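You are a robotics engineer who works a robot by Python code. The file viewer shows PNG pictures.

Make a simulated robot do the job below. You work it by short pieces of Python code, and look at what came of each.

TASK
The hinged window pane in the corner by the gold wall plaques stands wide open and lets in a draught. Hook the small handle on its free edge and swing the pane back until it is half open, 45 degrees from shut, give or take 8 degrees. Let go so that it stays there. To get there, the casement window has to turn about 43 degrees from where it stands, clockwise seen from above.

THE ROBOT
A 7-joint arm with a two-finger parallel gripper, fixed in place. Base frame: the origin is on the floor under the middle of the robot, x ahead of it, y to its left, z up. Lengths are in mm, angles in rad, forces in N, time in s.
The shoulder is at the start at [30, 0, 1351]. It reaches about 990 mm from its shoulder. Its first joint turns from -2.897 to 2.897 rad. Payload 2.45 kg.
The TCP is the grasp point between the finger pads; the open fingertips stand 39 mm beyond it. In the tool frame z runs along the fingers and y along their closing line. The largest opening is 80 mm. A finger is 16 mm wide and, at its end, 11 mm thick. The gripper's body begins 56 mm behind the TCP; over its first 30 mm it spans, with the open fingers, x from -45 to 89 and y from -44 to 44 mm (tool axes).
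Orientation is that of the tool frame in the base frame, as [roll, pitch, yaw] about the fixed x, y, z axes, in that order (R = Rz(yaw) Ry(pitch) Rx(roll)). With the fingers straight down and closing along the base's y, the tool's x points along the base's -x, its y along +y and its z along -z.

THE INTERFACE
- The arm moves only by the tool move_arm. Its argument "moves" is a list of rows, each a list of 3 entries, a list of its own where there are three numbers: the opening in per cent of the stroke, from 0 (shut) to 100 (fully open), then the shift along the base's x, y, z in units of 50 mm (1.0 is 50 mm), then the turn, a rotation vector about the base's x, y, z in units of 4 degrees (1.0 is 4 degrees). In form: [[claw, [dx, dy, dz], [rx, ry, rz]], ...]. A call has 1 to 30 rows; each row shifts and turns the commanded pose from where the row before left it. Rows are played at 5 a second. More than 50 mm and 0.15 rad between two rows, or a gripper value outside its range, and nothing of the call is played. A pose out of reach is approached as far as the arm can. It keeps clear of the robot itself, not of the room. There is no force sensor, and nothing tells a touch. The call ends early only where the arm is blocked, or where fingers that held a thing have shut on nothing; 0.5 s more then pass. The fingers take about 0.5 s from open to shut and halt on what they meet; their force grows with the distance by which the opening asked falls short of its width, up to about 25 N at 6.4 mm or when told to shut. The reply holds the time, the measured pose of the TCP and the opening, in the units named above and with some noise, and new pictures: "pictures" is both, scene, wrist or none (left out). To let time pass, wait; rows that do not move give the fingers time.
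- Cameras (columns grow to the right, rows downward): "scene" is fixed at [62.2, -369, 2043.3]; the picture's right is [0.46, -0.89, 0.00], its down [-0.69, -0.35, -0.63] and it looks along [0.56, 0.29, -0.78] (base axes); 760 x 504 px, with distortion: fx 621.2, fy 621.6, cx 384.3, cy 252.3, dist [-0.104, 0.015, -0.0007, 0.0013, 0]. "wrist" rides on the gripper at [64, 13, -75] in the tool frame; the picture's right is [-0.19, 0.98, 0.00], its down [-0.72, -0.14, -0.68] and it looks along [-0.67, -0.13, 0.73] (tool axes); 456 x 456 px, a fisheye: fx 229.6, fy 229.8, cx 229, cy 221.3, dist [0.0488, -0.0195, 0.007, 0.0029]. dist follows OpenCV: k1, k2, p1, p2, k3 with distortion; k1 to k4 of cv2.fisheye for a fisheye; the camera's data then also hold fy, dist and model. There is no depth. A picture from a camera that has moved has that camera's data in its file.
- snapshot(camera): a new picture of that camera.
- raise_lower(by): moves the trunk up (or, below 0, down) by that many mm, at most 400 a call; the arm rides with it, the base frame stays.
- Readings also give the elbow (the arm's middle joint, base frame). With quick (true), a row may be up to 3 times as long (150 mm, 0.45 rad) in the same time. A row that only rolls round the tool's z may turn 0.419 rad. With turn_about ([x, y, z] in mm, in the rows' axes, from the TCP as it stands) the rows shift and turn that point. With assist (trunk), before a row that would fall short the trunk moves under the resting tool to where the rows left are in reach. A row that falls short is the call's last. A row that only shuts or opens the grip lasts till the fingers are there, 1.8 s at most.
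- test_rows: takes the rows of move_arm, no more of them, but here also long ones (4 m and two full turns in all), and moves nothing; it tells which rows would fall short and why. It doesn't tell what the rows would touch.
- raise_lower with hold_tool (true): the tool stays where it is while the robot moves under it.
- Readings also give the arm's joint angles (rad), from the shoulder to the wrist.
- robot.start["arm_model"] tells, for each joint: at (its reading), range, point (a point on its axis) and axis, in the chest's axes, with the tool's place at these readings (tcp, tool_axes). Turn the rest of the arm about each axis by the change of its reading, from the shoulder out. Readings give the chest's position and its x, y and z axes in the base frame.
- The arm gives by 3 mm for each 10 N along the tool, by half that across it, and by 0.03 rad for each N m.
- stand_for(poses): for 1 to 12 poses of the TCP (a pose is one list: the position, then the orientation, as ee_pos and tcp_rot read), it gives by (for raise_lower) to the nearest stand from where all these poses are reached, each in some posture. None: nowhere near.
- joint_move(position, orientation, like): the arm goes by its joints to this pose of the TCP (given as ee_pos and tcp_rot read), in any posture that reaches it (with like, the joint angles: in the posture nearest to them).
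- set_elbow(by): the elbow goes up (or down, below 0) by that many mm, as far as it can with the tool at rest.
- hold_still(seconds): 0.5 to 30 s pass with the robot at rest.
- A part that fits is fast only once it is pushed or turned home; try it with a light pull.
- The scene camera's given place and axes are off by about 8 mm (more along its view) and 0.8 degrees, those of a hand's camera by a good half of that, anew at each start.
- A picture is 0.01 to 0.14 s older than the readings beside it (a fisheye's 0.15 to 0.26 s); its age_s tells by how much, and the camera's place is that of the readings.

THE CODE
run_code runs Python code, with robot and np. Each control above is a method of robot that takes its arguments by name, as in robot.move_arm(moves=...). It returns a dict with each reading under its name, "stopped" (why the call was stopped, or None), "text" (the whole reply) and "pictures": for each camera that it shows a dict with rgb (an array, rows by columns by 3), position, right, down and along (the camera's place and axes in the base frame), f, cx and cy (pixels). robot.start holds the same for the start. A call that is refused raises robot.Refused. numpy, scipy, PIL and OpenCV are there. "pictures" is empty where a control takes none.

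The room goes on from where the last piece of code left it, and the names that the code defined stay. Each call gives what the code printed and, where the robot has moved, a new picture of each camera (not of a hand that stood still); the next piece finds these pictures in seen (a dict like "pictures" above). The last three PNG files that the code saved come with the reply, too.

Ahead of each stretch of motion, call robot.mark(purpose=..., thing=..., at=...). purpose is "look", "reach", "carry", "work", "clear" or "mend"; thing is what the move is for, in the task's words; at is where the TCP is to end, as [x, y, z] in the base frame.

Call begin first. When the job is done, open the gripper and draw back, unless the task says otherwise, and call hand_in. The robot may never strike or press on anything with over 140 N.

Request:
begin()

```text
The code runs in /workdir/runs/start0.
clock: 0.0
ee_pos: [511.9, 5.4, 1516.8]
tcp_rot: [-3.141, 0.0, 3.141]
grip_width: 79.8
joint angles: [-0.01, 0.168, 0.0, 1.574, 0.0, 1.401, 0.012]
elbow: [133.5, 1.1, 1741.0]
trunk travel left (down, up): [-380.0, 160.0]
chest position: [1.8, 0.6, 1350.5]
chest axes: [[1.0, -0.0004, -0.0003], [0.0004, 1.0, 0.0], [0.0003, 0.0, 1.0]]
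at 0 s; pictures: scene, wrist
```

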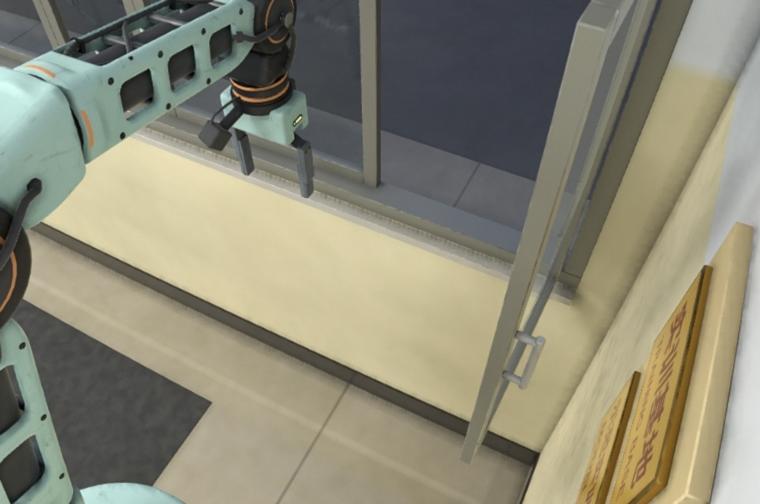

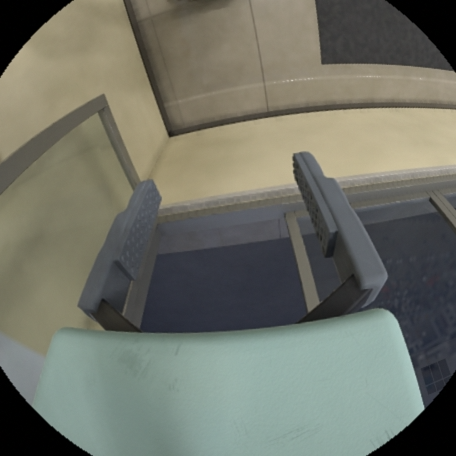

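```python
import numpy as np, cv2
from PIL import Image
s=robot.start
for k,v in s.items():
    if k!='pictures': print(k,':',v)
for c,p in s['pictures'].items():
    print(c,{k:v for k,v in p.items() if k!='rgb'})
Image.fromarray(s['pictures']['scene']['rgb']).resize((1520,1008),Image.BICUBIC).save('s0.png')
Image.fromarray(s['pictures']['wrist']['rgb']).resize((1368,1368),Image.BICUBIC).save('w0.png')
Image.fromarray(s['pictures']['scene']['rgb'][230:490,430:630]).resize((1000,1300),Image.BICUBIC).save('s0c.png')
```

```text
stopped : None
text : clock: 0.0
ee_pos: [511.9, 5.4, 1516.8]
tcp_rot: [-3.141, 0.0, 3.141]
grip_width: 79.8
joint angles: [-0.01, 0.168, 0.0, 1.574, 0.0, 1.401, 0.012]
elbow: [133.5, 1.1, 1741.0]
trunk travel left (down, up): [-380.0, 160.0]
chest position: [1.8, 0.6, 1350.5]
chest axes: [[1.0, -0.0004, -0.0003], [0.0004, 1.0, 0.0], [0.0003, 0.0, 1.0]]
clock : 0.0
ee_pos : [511.9, 5.4, 1516.8]
tcp_rot : [-3.141, 0.0, 3.141]
grip_width : 79.8
joint angles : [-0.01, 0.168, 0.0, 1.574, 0.0, 1.401, 0.012]
elbow : [133.5, 1.1, 1741.0]
trunk travel left (down, up) : [-380.0, 160.0]
chest position : [1.8, 0.6, 1350.5]
chest axes : [[1.0, -0.0004, -0.0003], [0.0004, 1.0, 0.0], [0.0003, 0.0, 1.0]]
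arm_model : {'at': [-0.01134, 0.16703, 0.00052, 1.57376, -0.00017, 1.40063, 0.01222], 'range': [[-2.86234, 2.86234], [-1.46608, 2.05949], [-2.56563, 2.56563], [0.03491, 2.56563], [-2.86234, 2.86234], [-2.00713, 2.00713], [-3.00197, 3.00197]], 'point': [[29.7, 0.0, -172.8], [29.6, 0.0, 0.3], [49.8, 0.2, 120.3], [135.9, 1.2, 393.7], [260.7, 2.6, 412.4], [511.6, 5.6, 369.4], [511.6, 5.6, 299.4]], 'axis': [[0.0003, 0.0, -1.0], [-0.0113, 0.9999, 0.0], [0.1659, 0.0019, 0.9861], [-0.0118, 0.9999, 0.0001], [0.9856, 0.0117, -0.1689], [-0.0119, 0.9999, -0.0001], [0.0004, -0.0001, -1.0]], 'slides': [False, False, False, False, False, False, False], 'tcp': [511.7, 5.6, 165.8], 'tool_axes': [[-1.0, 0.0004, -0.0004], [0.0004, 1.0, -0.0001], [0.0004, -0.0001, -1.0]]}
scene {'position': array([  62.2, -369. , 2043.3]), 'right': array([ 0.4553, -0.8903,  0.    ]), 'down': array([-0.6926, -0.3542, -0.6284]), 'along': array([ 0.5595,  0.2861, -0.7779]), 'f': 621.2, 'cx': 384.3, 'cy': 252.3, 'fy': 621.6, 'dist': array([-0.104 ,  0.015 , -0.0007,  0.0013,  0.    ]), 'model': 'radial', 'age_s': 0.04}
wrist {'position': array([ 449.5,   17.3, 1590.5]), 'right': array([1.942e-01, 9.810e-01, 3.000e-04]), 'down': array([ 0.7176, -0.1423,  0.6818]), 'along': array([ 0.6688, -0.1322, -0.7316]), 'f': 229.6, 'cx': 229.0, 'cy': 221.3, 'fy': 229.8, 'dist': array([ 0.0488, -0.0195,  0.007 ,  0.0029]), 'model': 'fisheye', 'age_s': 0.216}
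at 0 s; pictures: s0.png, w0.png, s0c.png
```

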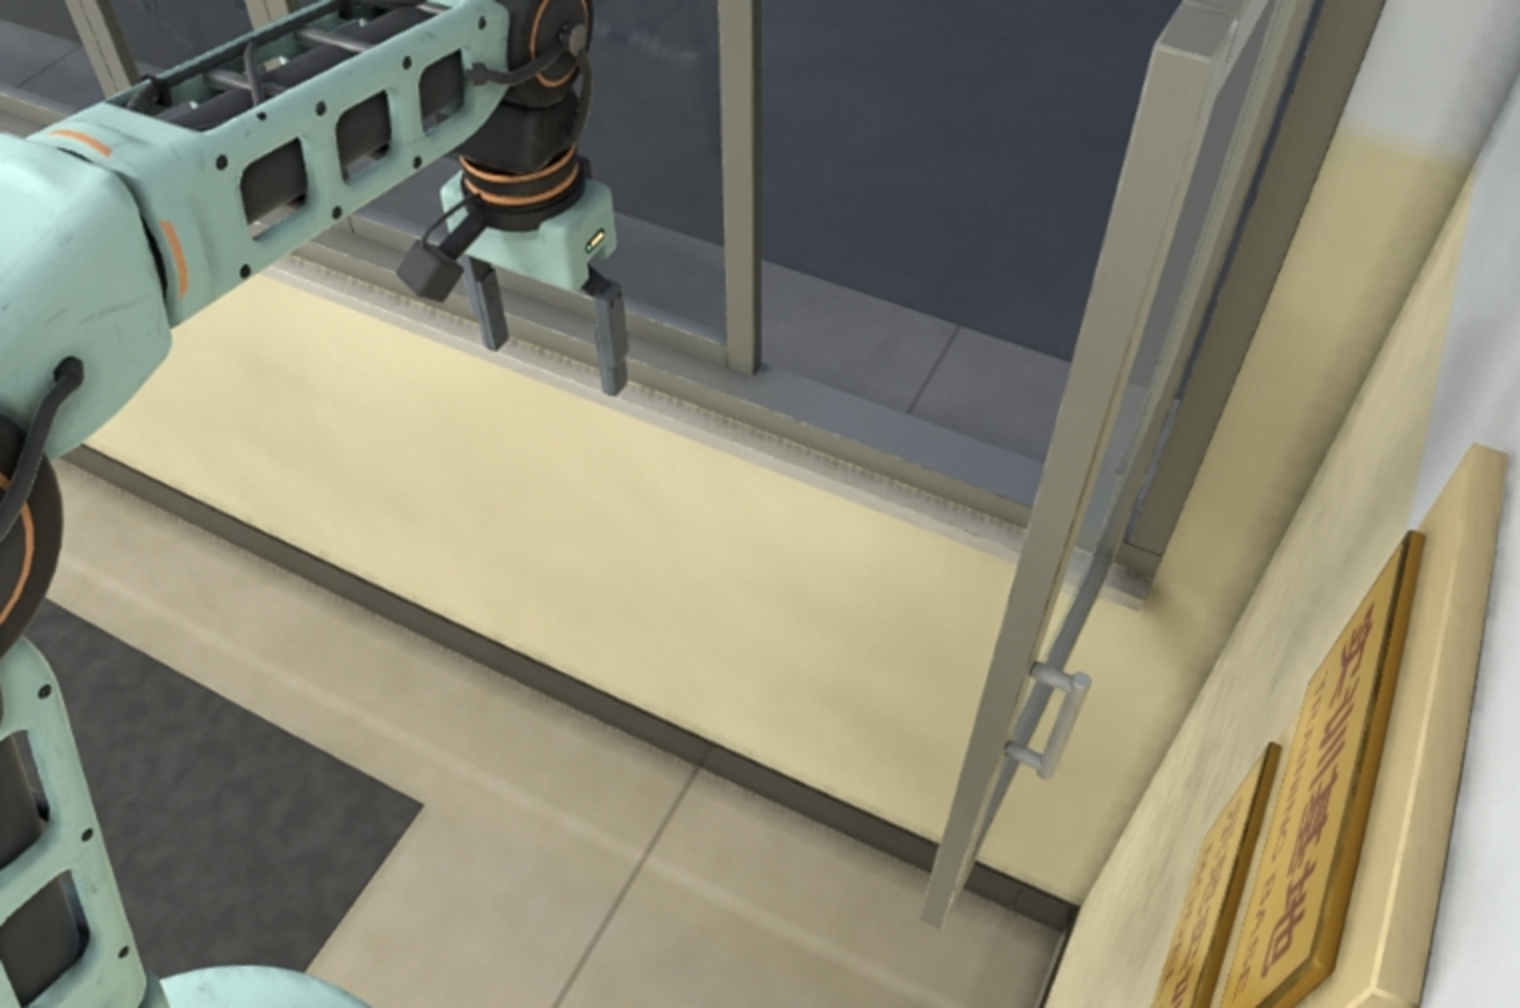

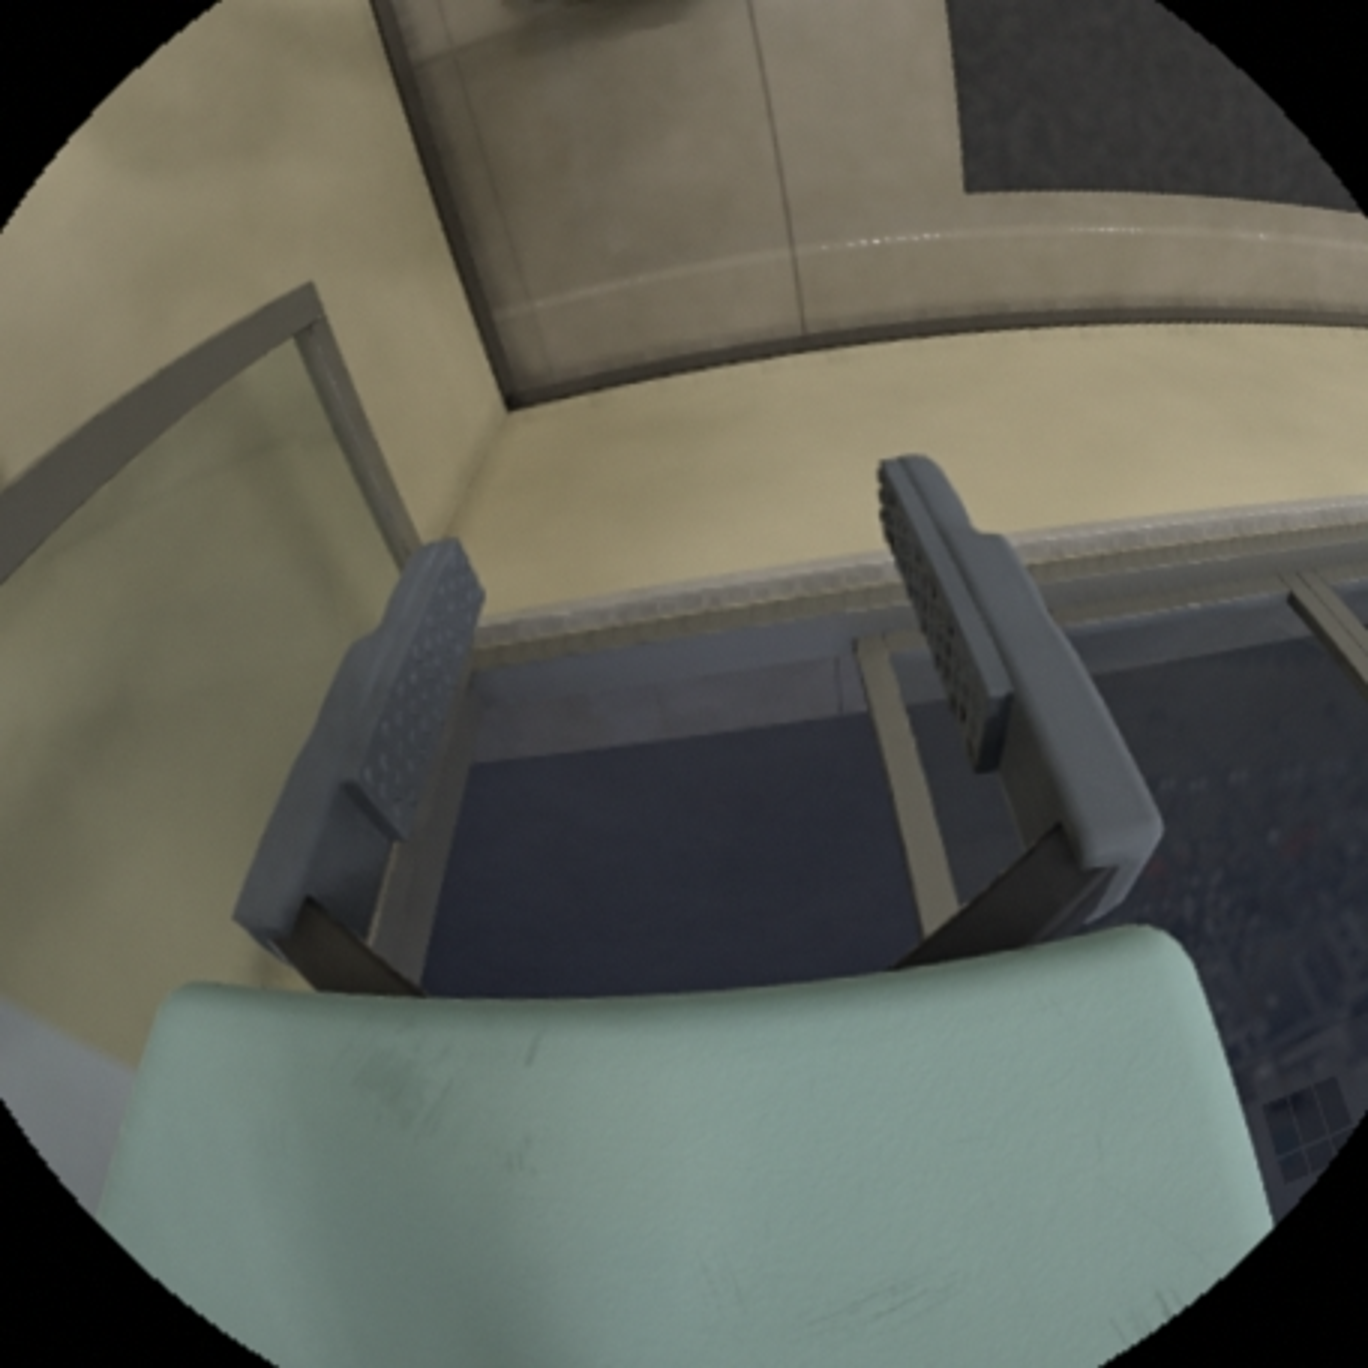

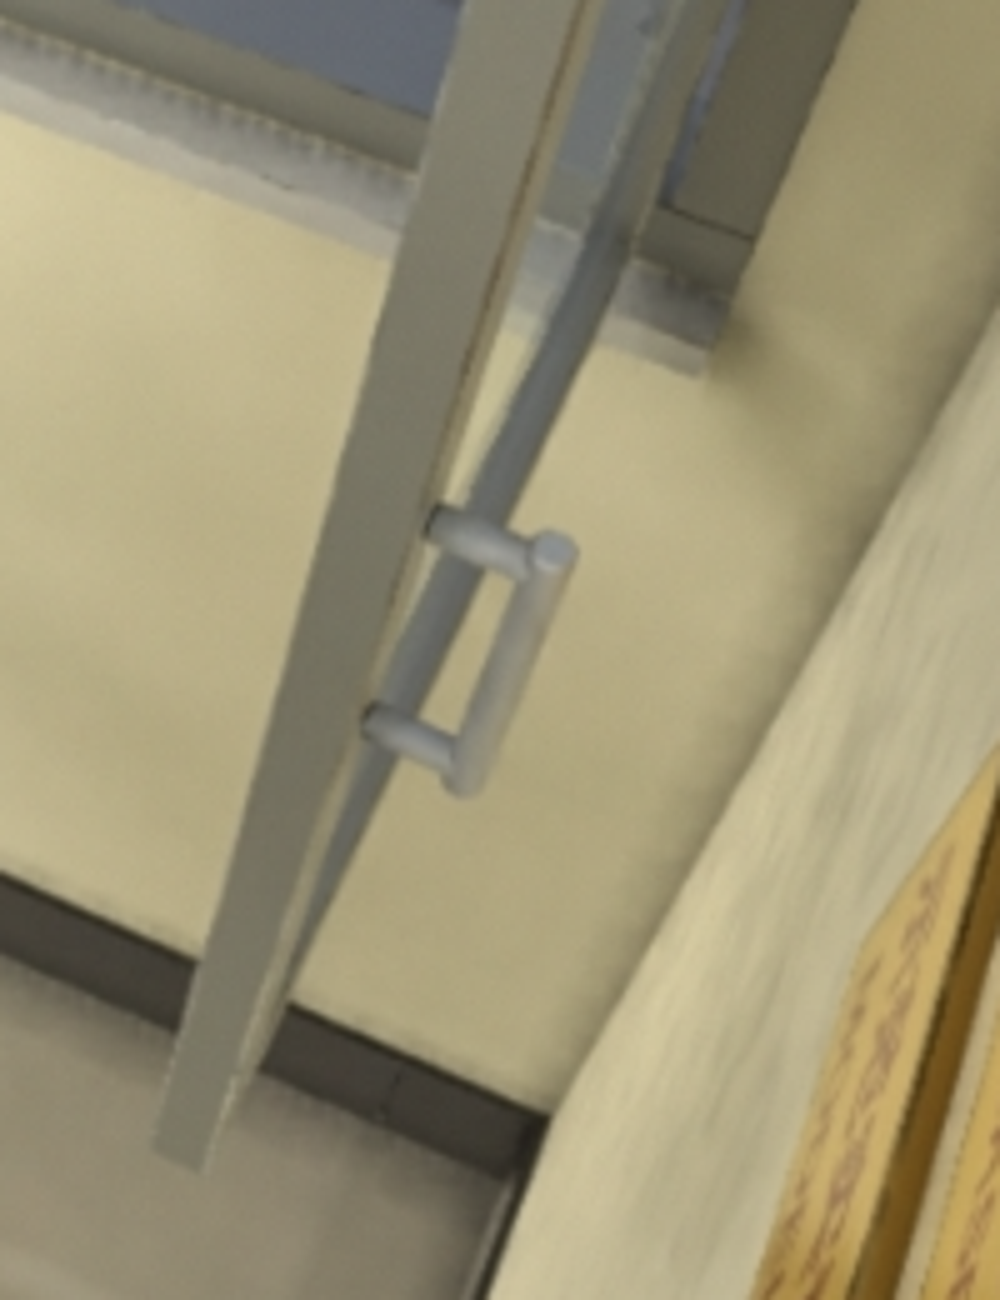

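```python
from scipy.spatial.transform import Rotation as Rot
np.set_printoptions(precision=3,suppress=True,linewidth=160)
def K(c): return np.array([[c['f'],0,c['cx']],[0,c['fy'],c['cy']],[0,0,1.]])
def RC(c): return np.array([c['right'],c['down'],c['along']]).T
def ray(c,u,v):
    p=np.array([[[u,v]]],float)
    if c['model']=='fisheye': n=cv2.fisheye.undistortPoints(p,K(c),np.array(c['dist']))[0,0]
    else: n=cv2.undistortPointsIter(p,K(c),np.array(c['dist']),None,None,(3,100,1e-9))[0,0]
    d=RC(c)@np.array([n[0],n[1],1]); return np.array(c['position'],float),d/np.linalg.norm(d)
def proj(c,P):
    P=np.atleast_2d(np.array(P,float)); q=(P-np.array(c['position']))@RC(c)
    if c['model']=='fisheye':
        r=np.hypot(q[:,0],q[:,1]); th=np.arctan2(r,q[:,2]); k=c['dist']
        td=th*(1+k[0]*th**2+k[1]*th**4+k[2]*th**6+k[3]*th**8)
        return np.c_[c['cx']+c['f']*td*q[:,0]/r, c['cy']+c['fy']*td*q[:,1]/r]
    return cv2.projectPoints(q,np.zeros(3),np.zeros(3),K(c),np.array(c['dist']))[0][:,0]
def tri(*rays):
    A=np.zeros((3,3));b=np.zeros(3)
    for o,d in rays:
        M=np.eye(3)-np.outer(d,d);A+=M;b+=M@o
    P=np.linalg.solve(A,b)
    return P,[round(float(np.linalg.norm(np.cross(P-o,d))),1) for o,d in rays]
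def onz(r,z): o,d=r; return o+d*(z-o[2])/d[2]
S0=s['pictures']['scene'];W0=s['pictures']['wrist']
def s2(u,v): return ray(S0,(u+.5)/2-.5,(v+.5)/2-.5)
def w3(u,v): return ray(W0,(u+.5)/3-.5,(v+.5)/3-.5)
def sc(u,v): return ray(S0,430+(u+.5)/5-.5,230+(v+.5)/5-.5)
print('pane low corner',tri(sc(153,1148),w3(313,282)))
print('mat corner',tri(s2(424,804),w3(965,192)), onz(s2(424,804),0),onz(w3(965,192),0))
print('tile joint',tri(s2(699,766),w3(805,334)), onz(s2(699,766),0),onz(w3(805,334),0))
print('room corner',tri(s2(1062,932),w3(513,392)), onz(s2(1062,932),0),onz(w3(513,392),0))
print('mullion',tri(s2(755,376),w3(858,642)),tri(s2(727,368),w3(886,638)))
for p in [(65,462),(400,630),(699,766),(930,868),(1062,932),(1042,1000)]: print('base',onz(s2(*p),0))
for p in [(513,392),(805,334),(1100,308),(1360,312),(385,0),(450,190)]: print('basew',onz(w3(*p),0))
for n,r in dict(tl=s2(1156,42),tr=s2(1215,60),bl=sc(153,1148),br=sc(205,1172),htop=sc(553,548),hbot=sc(460,785),p1=sc(434,523),p2=sc(371,722),hinge=sc(635,255),hinge2=s2(1316,0)).items():
    print(n,r[1],np.degrees(np.arctan2(r[1][1],r[1][0])), r[1][2]/np.hypot(*r[1][:2]))
```

```text
pane low corner (array([ 468.692, -313.243, 1008.686]), [7.5, 7.5])
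mat corner (array([628.624, 586.811,  48.824]), [11.0, 11.0]) [636.572 620.152   0.   ] [640.645 595.126   0.   ]
tile joint (array([903.401, 190.876,  83.181]), [7.9, 7.9]) [931.763 218.767  -0.   ] [935.69  196.001   0.   ]
room corner (array([ 897.189, -471.46 ,  106.395]), [7.1, 7.1]) [ 935.448 -474.184    0.   ] [ 936.658 -510.267   -0.   ]
mullion (array([ 954.386,  104.168, 1034.692]), [4.3, 4.3]) (array([ 939.103,  131.686, 1049.994]), [5.3, 5.3])
base [ 917.986 1855.466    0.   ]
base [917.133 887.634   0.   ]
base [931.763 218.767  -0.   ]
base [ 941.601 -230.87     0.   ]
base [ 935.448 -474.184    0.   ]
base [ 812.637 -483.14     0.   ]
basew [ 936.658 -510.267   -0.   ]
basew [935.69  196.001   0.   ]
basew [932.623 946.634   0.   ]
basew [ 923.029 1887.44     0.   ]
basew [ -27.512 -515.82     0.   ]
basew [ 431.895 -501.861    0.   ]
tl [ 0.867  0.123 -0.482] 8.08196076017035 -0.5502584349325877
tr [ 0.871  0.079 -0.485] 5.1579360902672455 -0.5552755489935148
bl [ 0.36   0.053 -0.932] 8.40854026849087 -2.5630044856175336
br [ 0.36   0.036 -0.932] 5.702423762911404 -2.577111845221364
htop [ 0.554  0.011 -0.832] 1.0902340736828484 -1.5015014993275095
hbot [ 0.487  0.01  -0.873] 1.146522115455071 -1.7941761922162054
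p1 [ 0.548  0.047 -0.835] 4.926437816007437 -1.5185958113055018
p2 [ 0.493  0.042 -0.869] 4.888110073955181 -1.7584635318156623
hinge [ 0.63   0.02  -0.776] 1.8453348077165317 -1.2312699550822783
hinge2 [ 0.9    0.025 -0.436] 1.578460426157356 -0.48446233049607
at 0 s; pictures: none, as the robot has not moved
```

```python
def avg(cam,n=8):
    ims=[];pos=[];ax=[]
    for i in range(n):
        r=robot.snapshot(camera=cam);p=r['pictures'][cam];ims.append(p['rgb'].astype(float));pos.append(p['position']);ax.append(RC(p))
    q=dict(p);q['rgb']=np.mean(ims,0);q['position']=np.mean(pos,0)
    A=Rot.from_matrix(np.mean(ax,0)).as_matrix();q['right'],q['down'],q['along']=A.T
    return q
SA=avg('scene');WA=avg('wrist')
def crop(c,x0,y0,x1,y1,k,name,gain=1,pts=None,grid=True):
    im=np.clip(c['rgb'][y0:y1,x0:x1]*float(gain),0,255).astype(np.float32)
    im=np.clip(cv2.resize(im,None,fx=k,fy=k,interpolation=cv2.INTER_CUBIC),0,255).astype(np.uint8).copy()
    if grid:
        st=10 if k>=5 else 20 if k>=3 else 50
        for x in range((x0//st+1)*st,x1,st):
            X=int((x-x0+.5)*k);cv2.line(im,(X,0),(X,8),(255,0,0),1);cv2.putText(im,str(x),(X-12,20),0,.4,(255,0,0),1)
        for y in range((y0//st+1)*st,y1,st):
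            Y=int((y-y0+.5)*k);cv2.line(im,(0,Y),(8,Y),(255,0,0),1);cv2.putText(im,str(y),(10,Y+4),0,.4,(255,0,0),1)
    if pts is not None:
        for u,v in pts:
            if np.isfinite(u+v) and abs(u)<5000 and abs(v)<5000: cv2.circle(im,(int(round((u-x0+.5)*k-.5)),int(round((v-y0+.5)*k-.5))),1,(255,0,0),-1)
    Image.fromarray(im).save(name)
crop(SA,190,70,330,210,8,'a.png')
crop(SA,490,315,560,400,14,'b.png')
crop(SA,540,0,720,130,7,'c.png')
print(WA['position'],RC(WA).T)
```

```text
[ 449.5   17.3 1590.5] [[ 0.194  0.981  0.   ]
 [ 0.718 -0.142  0.682]
 [ 0.669 -0.132 -0.732]]
at 0 s; pictures: a.png, b.png, c.png
```

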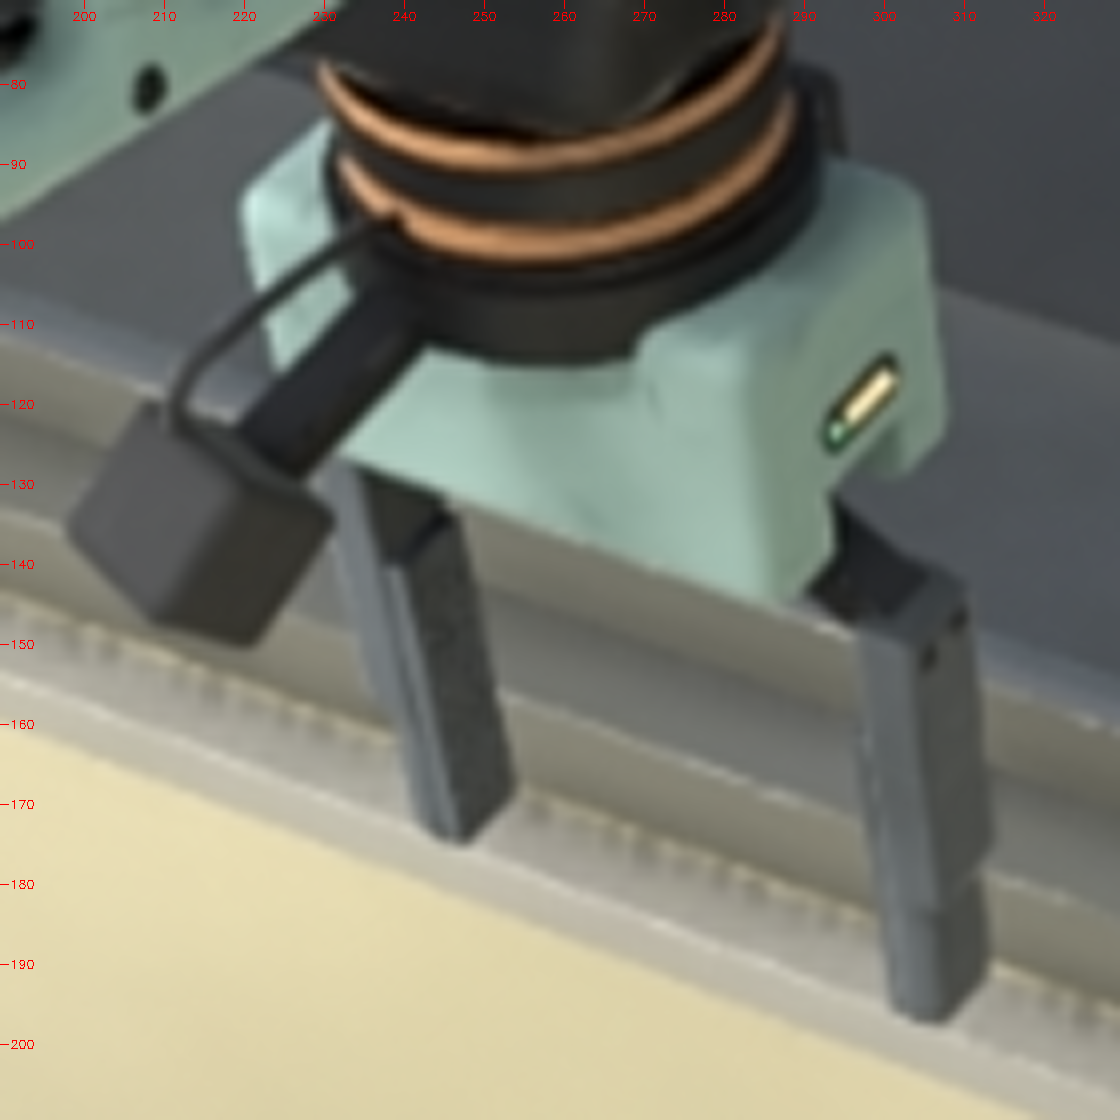

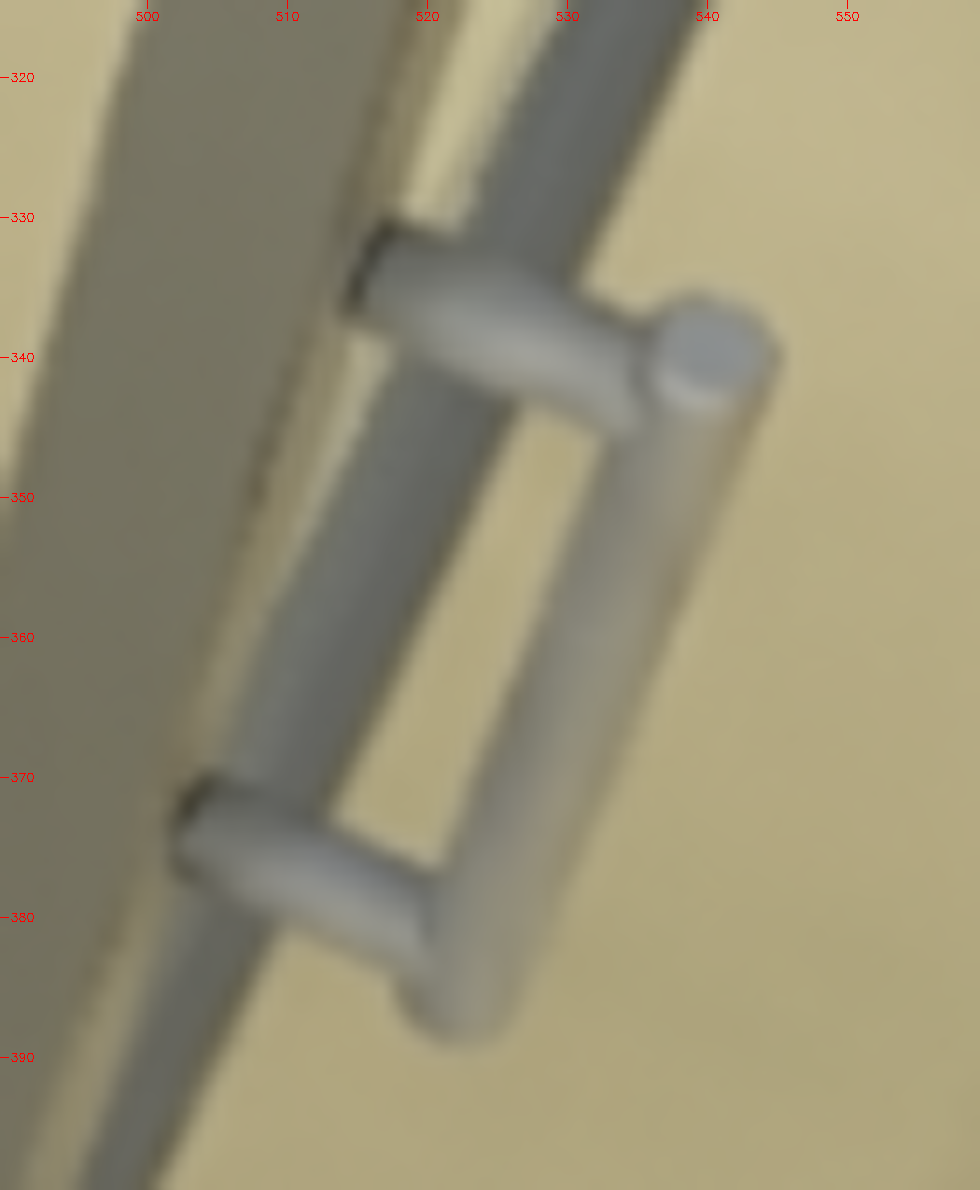

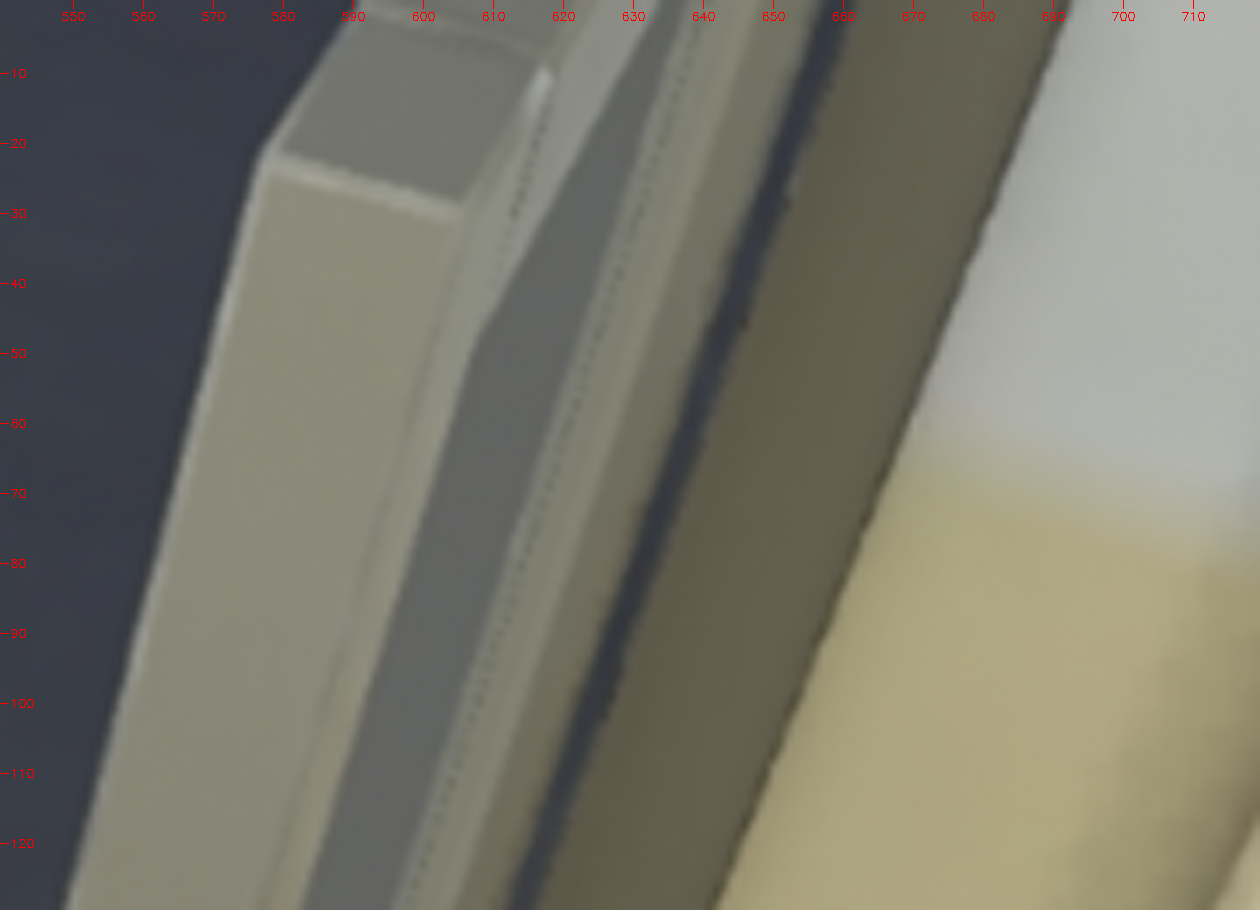

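```python
def Rt(r): return Rot.from_euler('xyz',r['tcp_rot']).as_matrix()
def tool2base(r,P): return np.array(r['ee_pos'])+np.atleast_2d(P)@Rt(r).T
def tips(r):
    w=r['grip_width']/2
    return tool2base(r,[[x,sg*(w+t),39] for sg in(1,-1) for t in (0,11) for x in (8,-8)])
print(proj(SA,tips(s)));print(proj(WA,tips(s)))
crop(SA,560,200,760,504,4,'a.png')
crop(WA,60,70,200,240,7,'b.png',1.4,proj(WA,tips(s)))
crop(WA,250,40,400,280,5,'c.png',1.4,proj(WA,tips(s)))
```

```text
[[255.825 177.678]
 [262.739 170.082]
 [248.944 175.04 ]
 [255.899 167.505]
 [307.763 197.612]
 [314.334 189.551]
 [315.205 200.471]
 [321.721 192.343]]
[[300.068 143.069]
 [300.682 168.397]
 [319.475 140.836]
 [318.856 166.067]
 [158.499 168.036]
 [167.95  190.193]
 [141.787 171.999]
 [151.959 193.385]]
at 0 s; pictures: a.png, b.png, c.png
```

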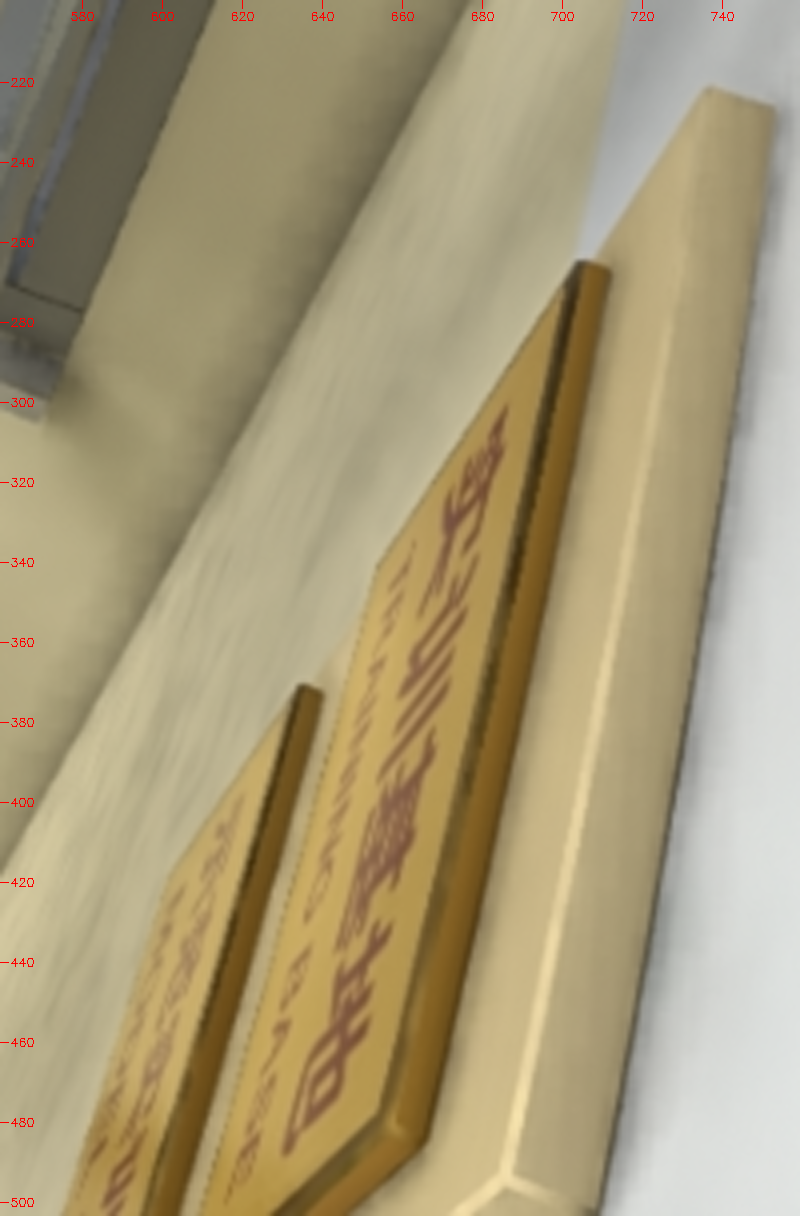

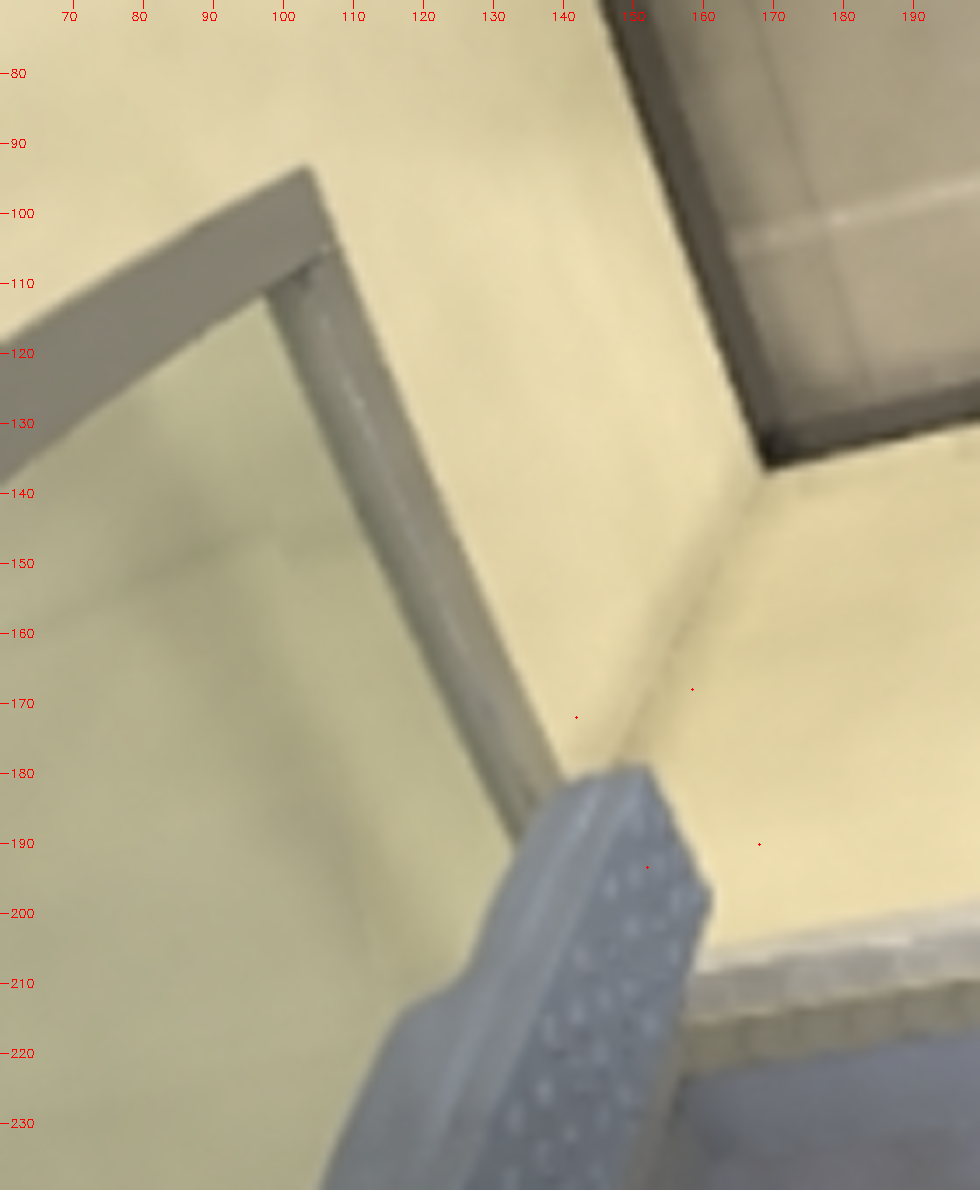

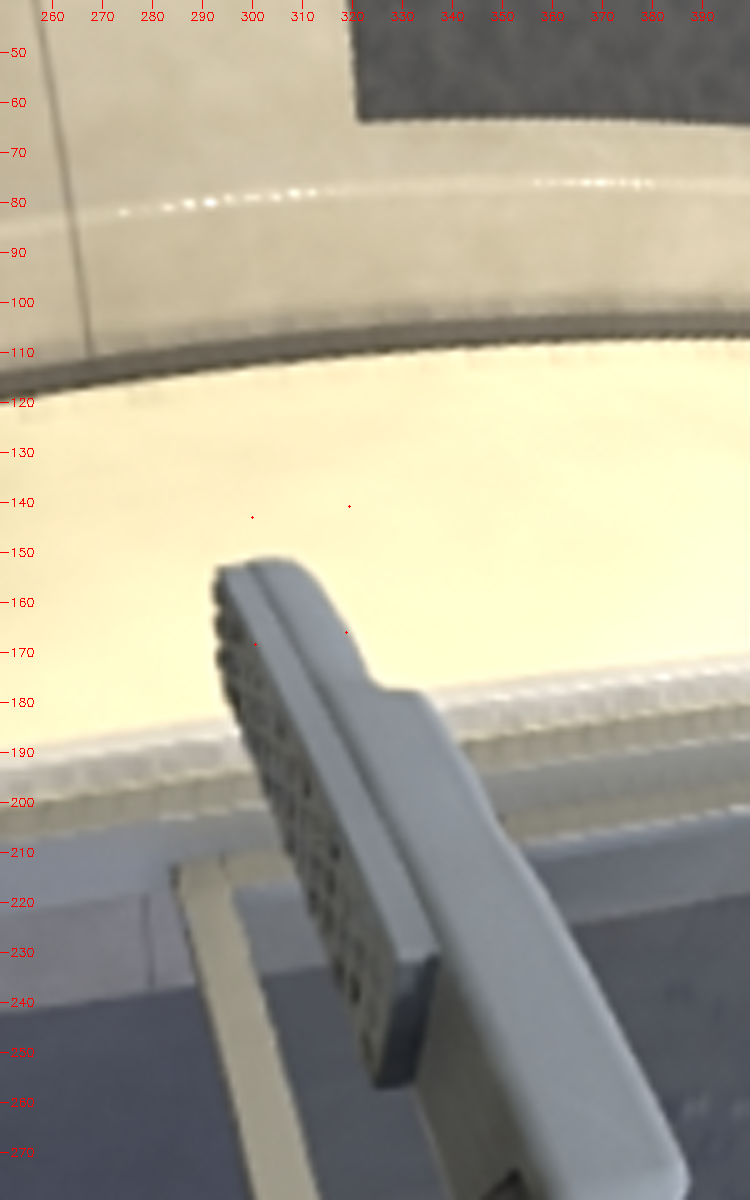

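```python
from scipy.ndimage import map_coordinates, gaussian_filter1d
from scipy.optimize import least_squares
def edge(c,p0,p1,n=20,w=2.5,mode='edge',t0=0,t1=1):
    o,d0=ray(c,*p0);_,d1=ray(c,*p1);out=[]
    im=np.asarray(c['rgb'],float)
    for t in np.linspace(t0,t1,n):
        a=proj(c,o+1000*(d0*(1-t)+d1*t))[0];b=proj(c,o+1000*(d0*(1-t-.001)+d1*(t+.001)))[0]
        tg=(b-a)/np.linalg.norm(b-a);nr=np.array([-tg[1],tg[0]])
        ss=np.arange(-w-2,w+2.01,.1);pr=np.zeros((len(ss),3))
        for k in(-2,-1,0,1,2):
            P=a+ss[:,None]*nr+k*tg
            for ch in range(3): pr[:,ch]+=map_coordinates(im[:,:,ch],[P[:,1],P[:,0]],order=1,mode='nearest')/5
        if mode=='edge': g=np.linalg.norm(gaussian_filter1d(pr,6,axis=0,order=1,mode='nearest'),axis=1)
        else: g=gaussian_filter1d(pr.sum(1)-pr.sum(1).mean(),7,order=2,mode='nearest')
        g[np.abs(ss)>w]=-1e9;i=np.argmax(g)
        if abs(ss[i])<w-.15: out.append(a+ss[i]*nr)
    return np.array(out)
Ls=dict(pane=edge(SA,(574,30),(462,452)),mulL=edge(SA,(359.3,4),(363,165)),mulR=edge(SA,(379.7,4),(380,125)),frameR=edge(SA,(690,5),(583,270)),
 baseY=np.r_[edge(SA,(50,225),(465,421))],sillY=edge(SA,(135,139),(505,280)),tile=edge(SA,(346,388),(281,499),mode='line'),matX=edge(SA,(209,406),(157,481)),matY=edge(SA,(30,303),(207,399.5)))
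Lw=dict(pane=edge(WA,(100,95),(5,160)),baseY=edge(WA,(174,135.5),(420,107.5)),baseX=edge(WA,(124.5,4),(166,131)),sillY=np.r_[edge(WA,(165,206),(290,184)),edge(WA,(342,177),(445,165),10)],
 tile=edge(WA,(250,4),(267,106),mode='line'),matX=edge(WA,(315.5,4),(321,60)),matY=edge(WA,(326,64),(395,65)),mulL=edge(WA,(297,222),(318,298)),mulR=edge(WA,(290,240),(306,308)))
def show(c,L,name,k=2):
    h,w=c['rgb'].shape[:2];crop(c,0,0,w,h,k,name,1.2,np.vstack(list(L.values())))
show(SA,Ls,'a.png');show(WA,Lw,'b.png',3)
print({k:len(v) for k,v in Ls.items()},{k:len(v) for k,v in Lw.items()})
```

```text
{'pane': 20, 'mulL': 20, 'mulR': 5, 'frameR': 20, 'baseY': 20, 'sillY': 20, 'tile': 20, 'matX': 20, 'matY': 20} {'pane': 20, 'baseY': 20, 'baseX': 20, 'sillY': 16, 'tile': 20, 'matX': 20, 'matY': 20, 'mulL': 20, 'mulR': 20}
at 0 s; pictures: a.png, b.png
```

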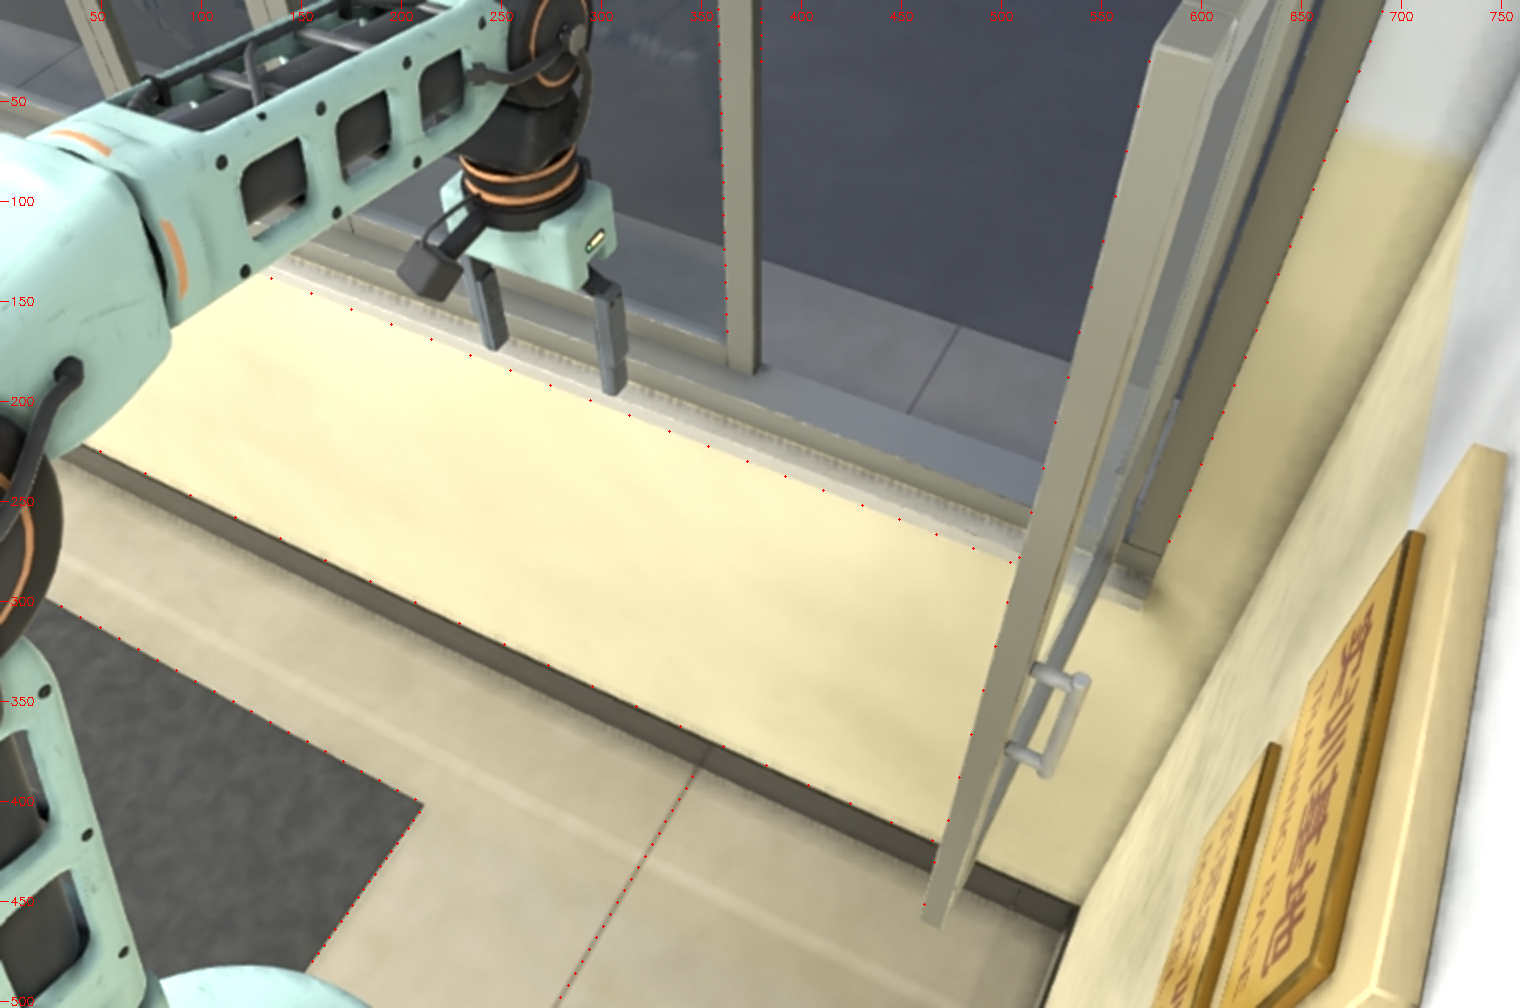

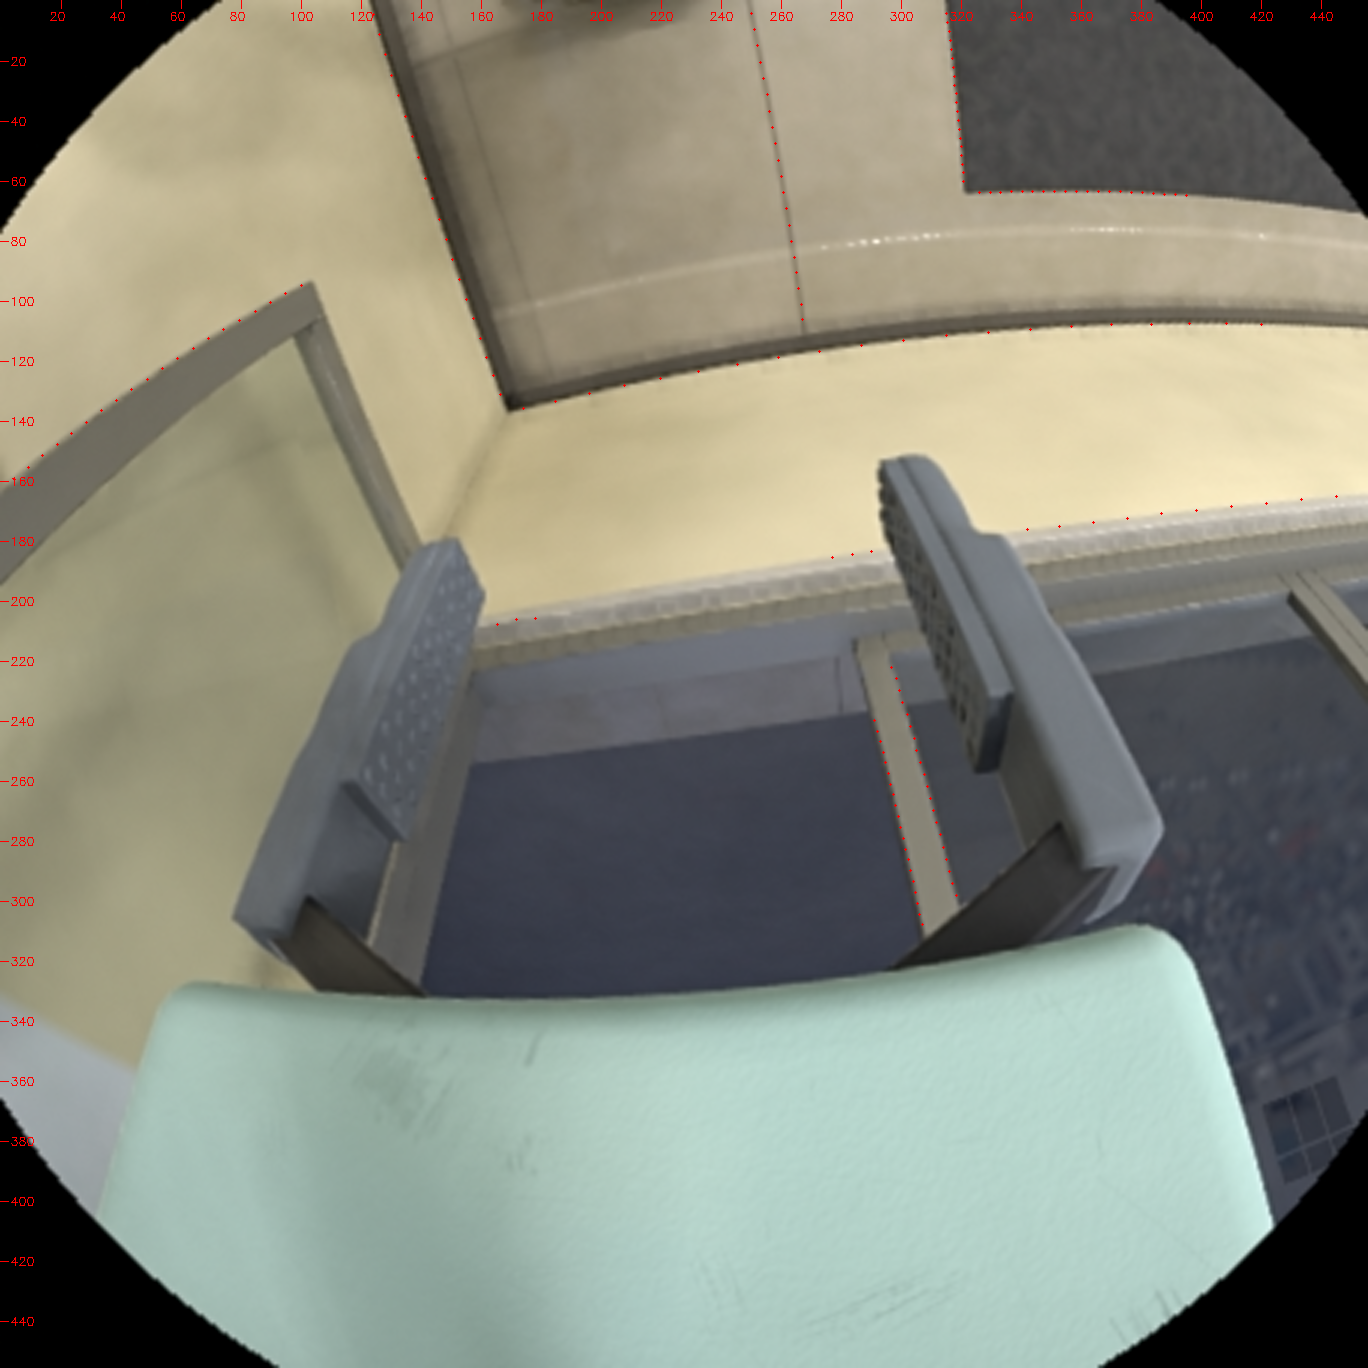

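```python
def adj(c,dp,dr):
    q=dict(c);q['position']=np.array(c['position'])+dp
    A=Rot.from_rotvec(dr).as_matrix()@RC(c);q['right'],q['down'],q['along']=A.T;return q
def adjW(c,x):  # corrections in the camera's own axes
    return adj(c,RC(c)@x[:3],RC(c)@np.radians(x[3:6]))
def camrays(c,pts): return np.array([RC(c).T@ray(c,*p)[1] for p in pts])
Rs={k:camrays(SA,v) for k,v in Ls.items()};Rw={k:camrays(WA,v) for k,v in Lw.items()}
def lres(c,rs,P,D):
    n=np.cross(np.array(P)-c['position'],D);n/=np.linalg.norm(n);return (rs@RC(c).T)@n*c['f']
names=['psi','px','py','pz','mx','my1','my2','fy','bx','bz','by','sx','sz','ty','matx','maty']
x0=np.r_[np.zeros(12),[0,465,-313,1005,940,125,95,-390,935,80,-500,910,950,200,640,600]]
def res(x,split=False):
    S=adjW(SA,x[:6]);W=adjW(WA,x[6:12]);g=dict(zip(names,x[12:]))
    Rz=Rot.from_euler('z',g['psi'],degrees=True).as_matrix();X,Y,Z=Rz.T
    ln=dict(pane=([g['px'],g['py'],0],Z),mulL=(Rz@[g['mx'],g['my1'],0],Z),frameR=(Rz@[g['mx'],g['fy'],0],Z),baseY=(Rz@[g['bx'],0,g['bz']],Y),baseX=(Rz@[0,g['by'],g['bz']],X),sillY=(Rz@[g['sx'],0,g['sz']],Y),tile=(Rz@[0,g['ty'],0],X),matX=(Rz@[0,g['maty'],4],X),matY=(Rz@[g['matx'],0,4],Y),mulR=(Rz@[g['mx'],g['my2'],0],Z))
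    o={}
    for k,v in Rs.items():
        if k!='mulR': o['s'+k]=lres(S,v,*ln[k])/.5
    for k,v in Rw.items(): o['w'+k]=lres(W,v,*ln[k])/.5
    Pc=[g['px'],g['py'],g['pz']]
    o['c1']=np.r_[proj(S,Pc)[0]-[460.2,459.2],proj(W,Pc)[0]-[103.8,93.0]]/.6
    Pc=Rz@[g['bx'],g['by'],g['bz']]
    o['c2']=np.r_[proj(S,Pc)[0]-[539.8,452.6],proj(W,Pc)[0]-[168.6,137.2]]/.6
    o['tipS']=(proj(S,tool2base(s,[[0,45.5,39],[0,-45.5,39]]))-[[247.75,170.75],[307,193.6]]).ravel()/.8
    o['tipW']=(proj(W,tool2base(s,[[7,40,38.5],[7,-40,38.5],[-7,-40,38.5]]))-[[292.7,153.3],[152,179],[161.3,197.5]]).ravel()/1.5
    o['prior']=x[:12]/[5,5,9,.5,.5,.5,3.5,3.5,5,.35,.35,.35]
    return o if split else np.concatenate(list(o.values()))
sol=least_squares(res,x0,loss='soft_l1');x=sol.x
sd=np.sqrt(np.diag(np.linalg.pinv(sol.jac.T@sol.jac)))
print(x[:6],sd[:6]);print(x[6:12],sd[6:12])
for n,a,b in zip(names,x[12:],sd[12:]): print(n,round(a,1),round(b,1))
for k,v in res(x,1).items(): print(k,np.sqrt(np.mean(v**2)).round(2), v if len(v)<13 else '')
xS=x[:6].copy();xW=x[6:12].copy();S=adjW(SA,xS);W=adjW(WA,xW);G=dict(zip(names,x[12:]))
```

```text
[ 4.963  2.205  3.177  0.043  0.332 -0.004] [2.928 1.855 4.343 0.102 0.178 0.219]
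[ 3.795 -4.889 -1.325 -0.144  0.108  0.211] [0.695 0.621 1.537 0.102 0.197 0.206]
psi 0.2 0.3
px 470.5 1.8
py -317.3 1.8
pz 995.2 3.7
mx 988.6 3.8
my1 141.2 3.0
my2 107.5 2.9
fy -402.8 3.4
bx 946.1 4.1
bz 111.8 7.2
by -498.1 3.9
sx 931.9 19.3
sz 909.3 25.6
ty 200.3 3.0
matx 647.5 2.9
maty 598.0 2.9
spane 0.42 
smulL 0.21 
sframeR 0.15 
sbaseY 0.1 
ssillY 0.17 
stile 0.07 
smatX 0.08 
smatY 0.12 
wpane 0.18 
wbaseY 0.19 
wbaseX 0.07 
wsillY 2.67 
wtile 0.13 
wmatX 0.1 
wmatY 0.12 
wmulL 0.29 
wmulR 0.17 
c1 0.9 [-1.707 -0.14  -0.353 -0.41 ]
c2 0.28 [-0.231  0.384 -0.082  0.316]
tipS 0.17 [ 0.154  0.24   0.018 -0.179]
tipW 0.16 [ 0.139  0.022  0.209 -0.214 -0.188 -0.056]
prior 0.68 [ 0.993  0.441  0.353  0.086  0.664 -0.008  1.084 -1.397 -0.265 -0.411  0.31   0.604]
at 0 s; pictures: none, as the robot has not moved
```

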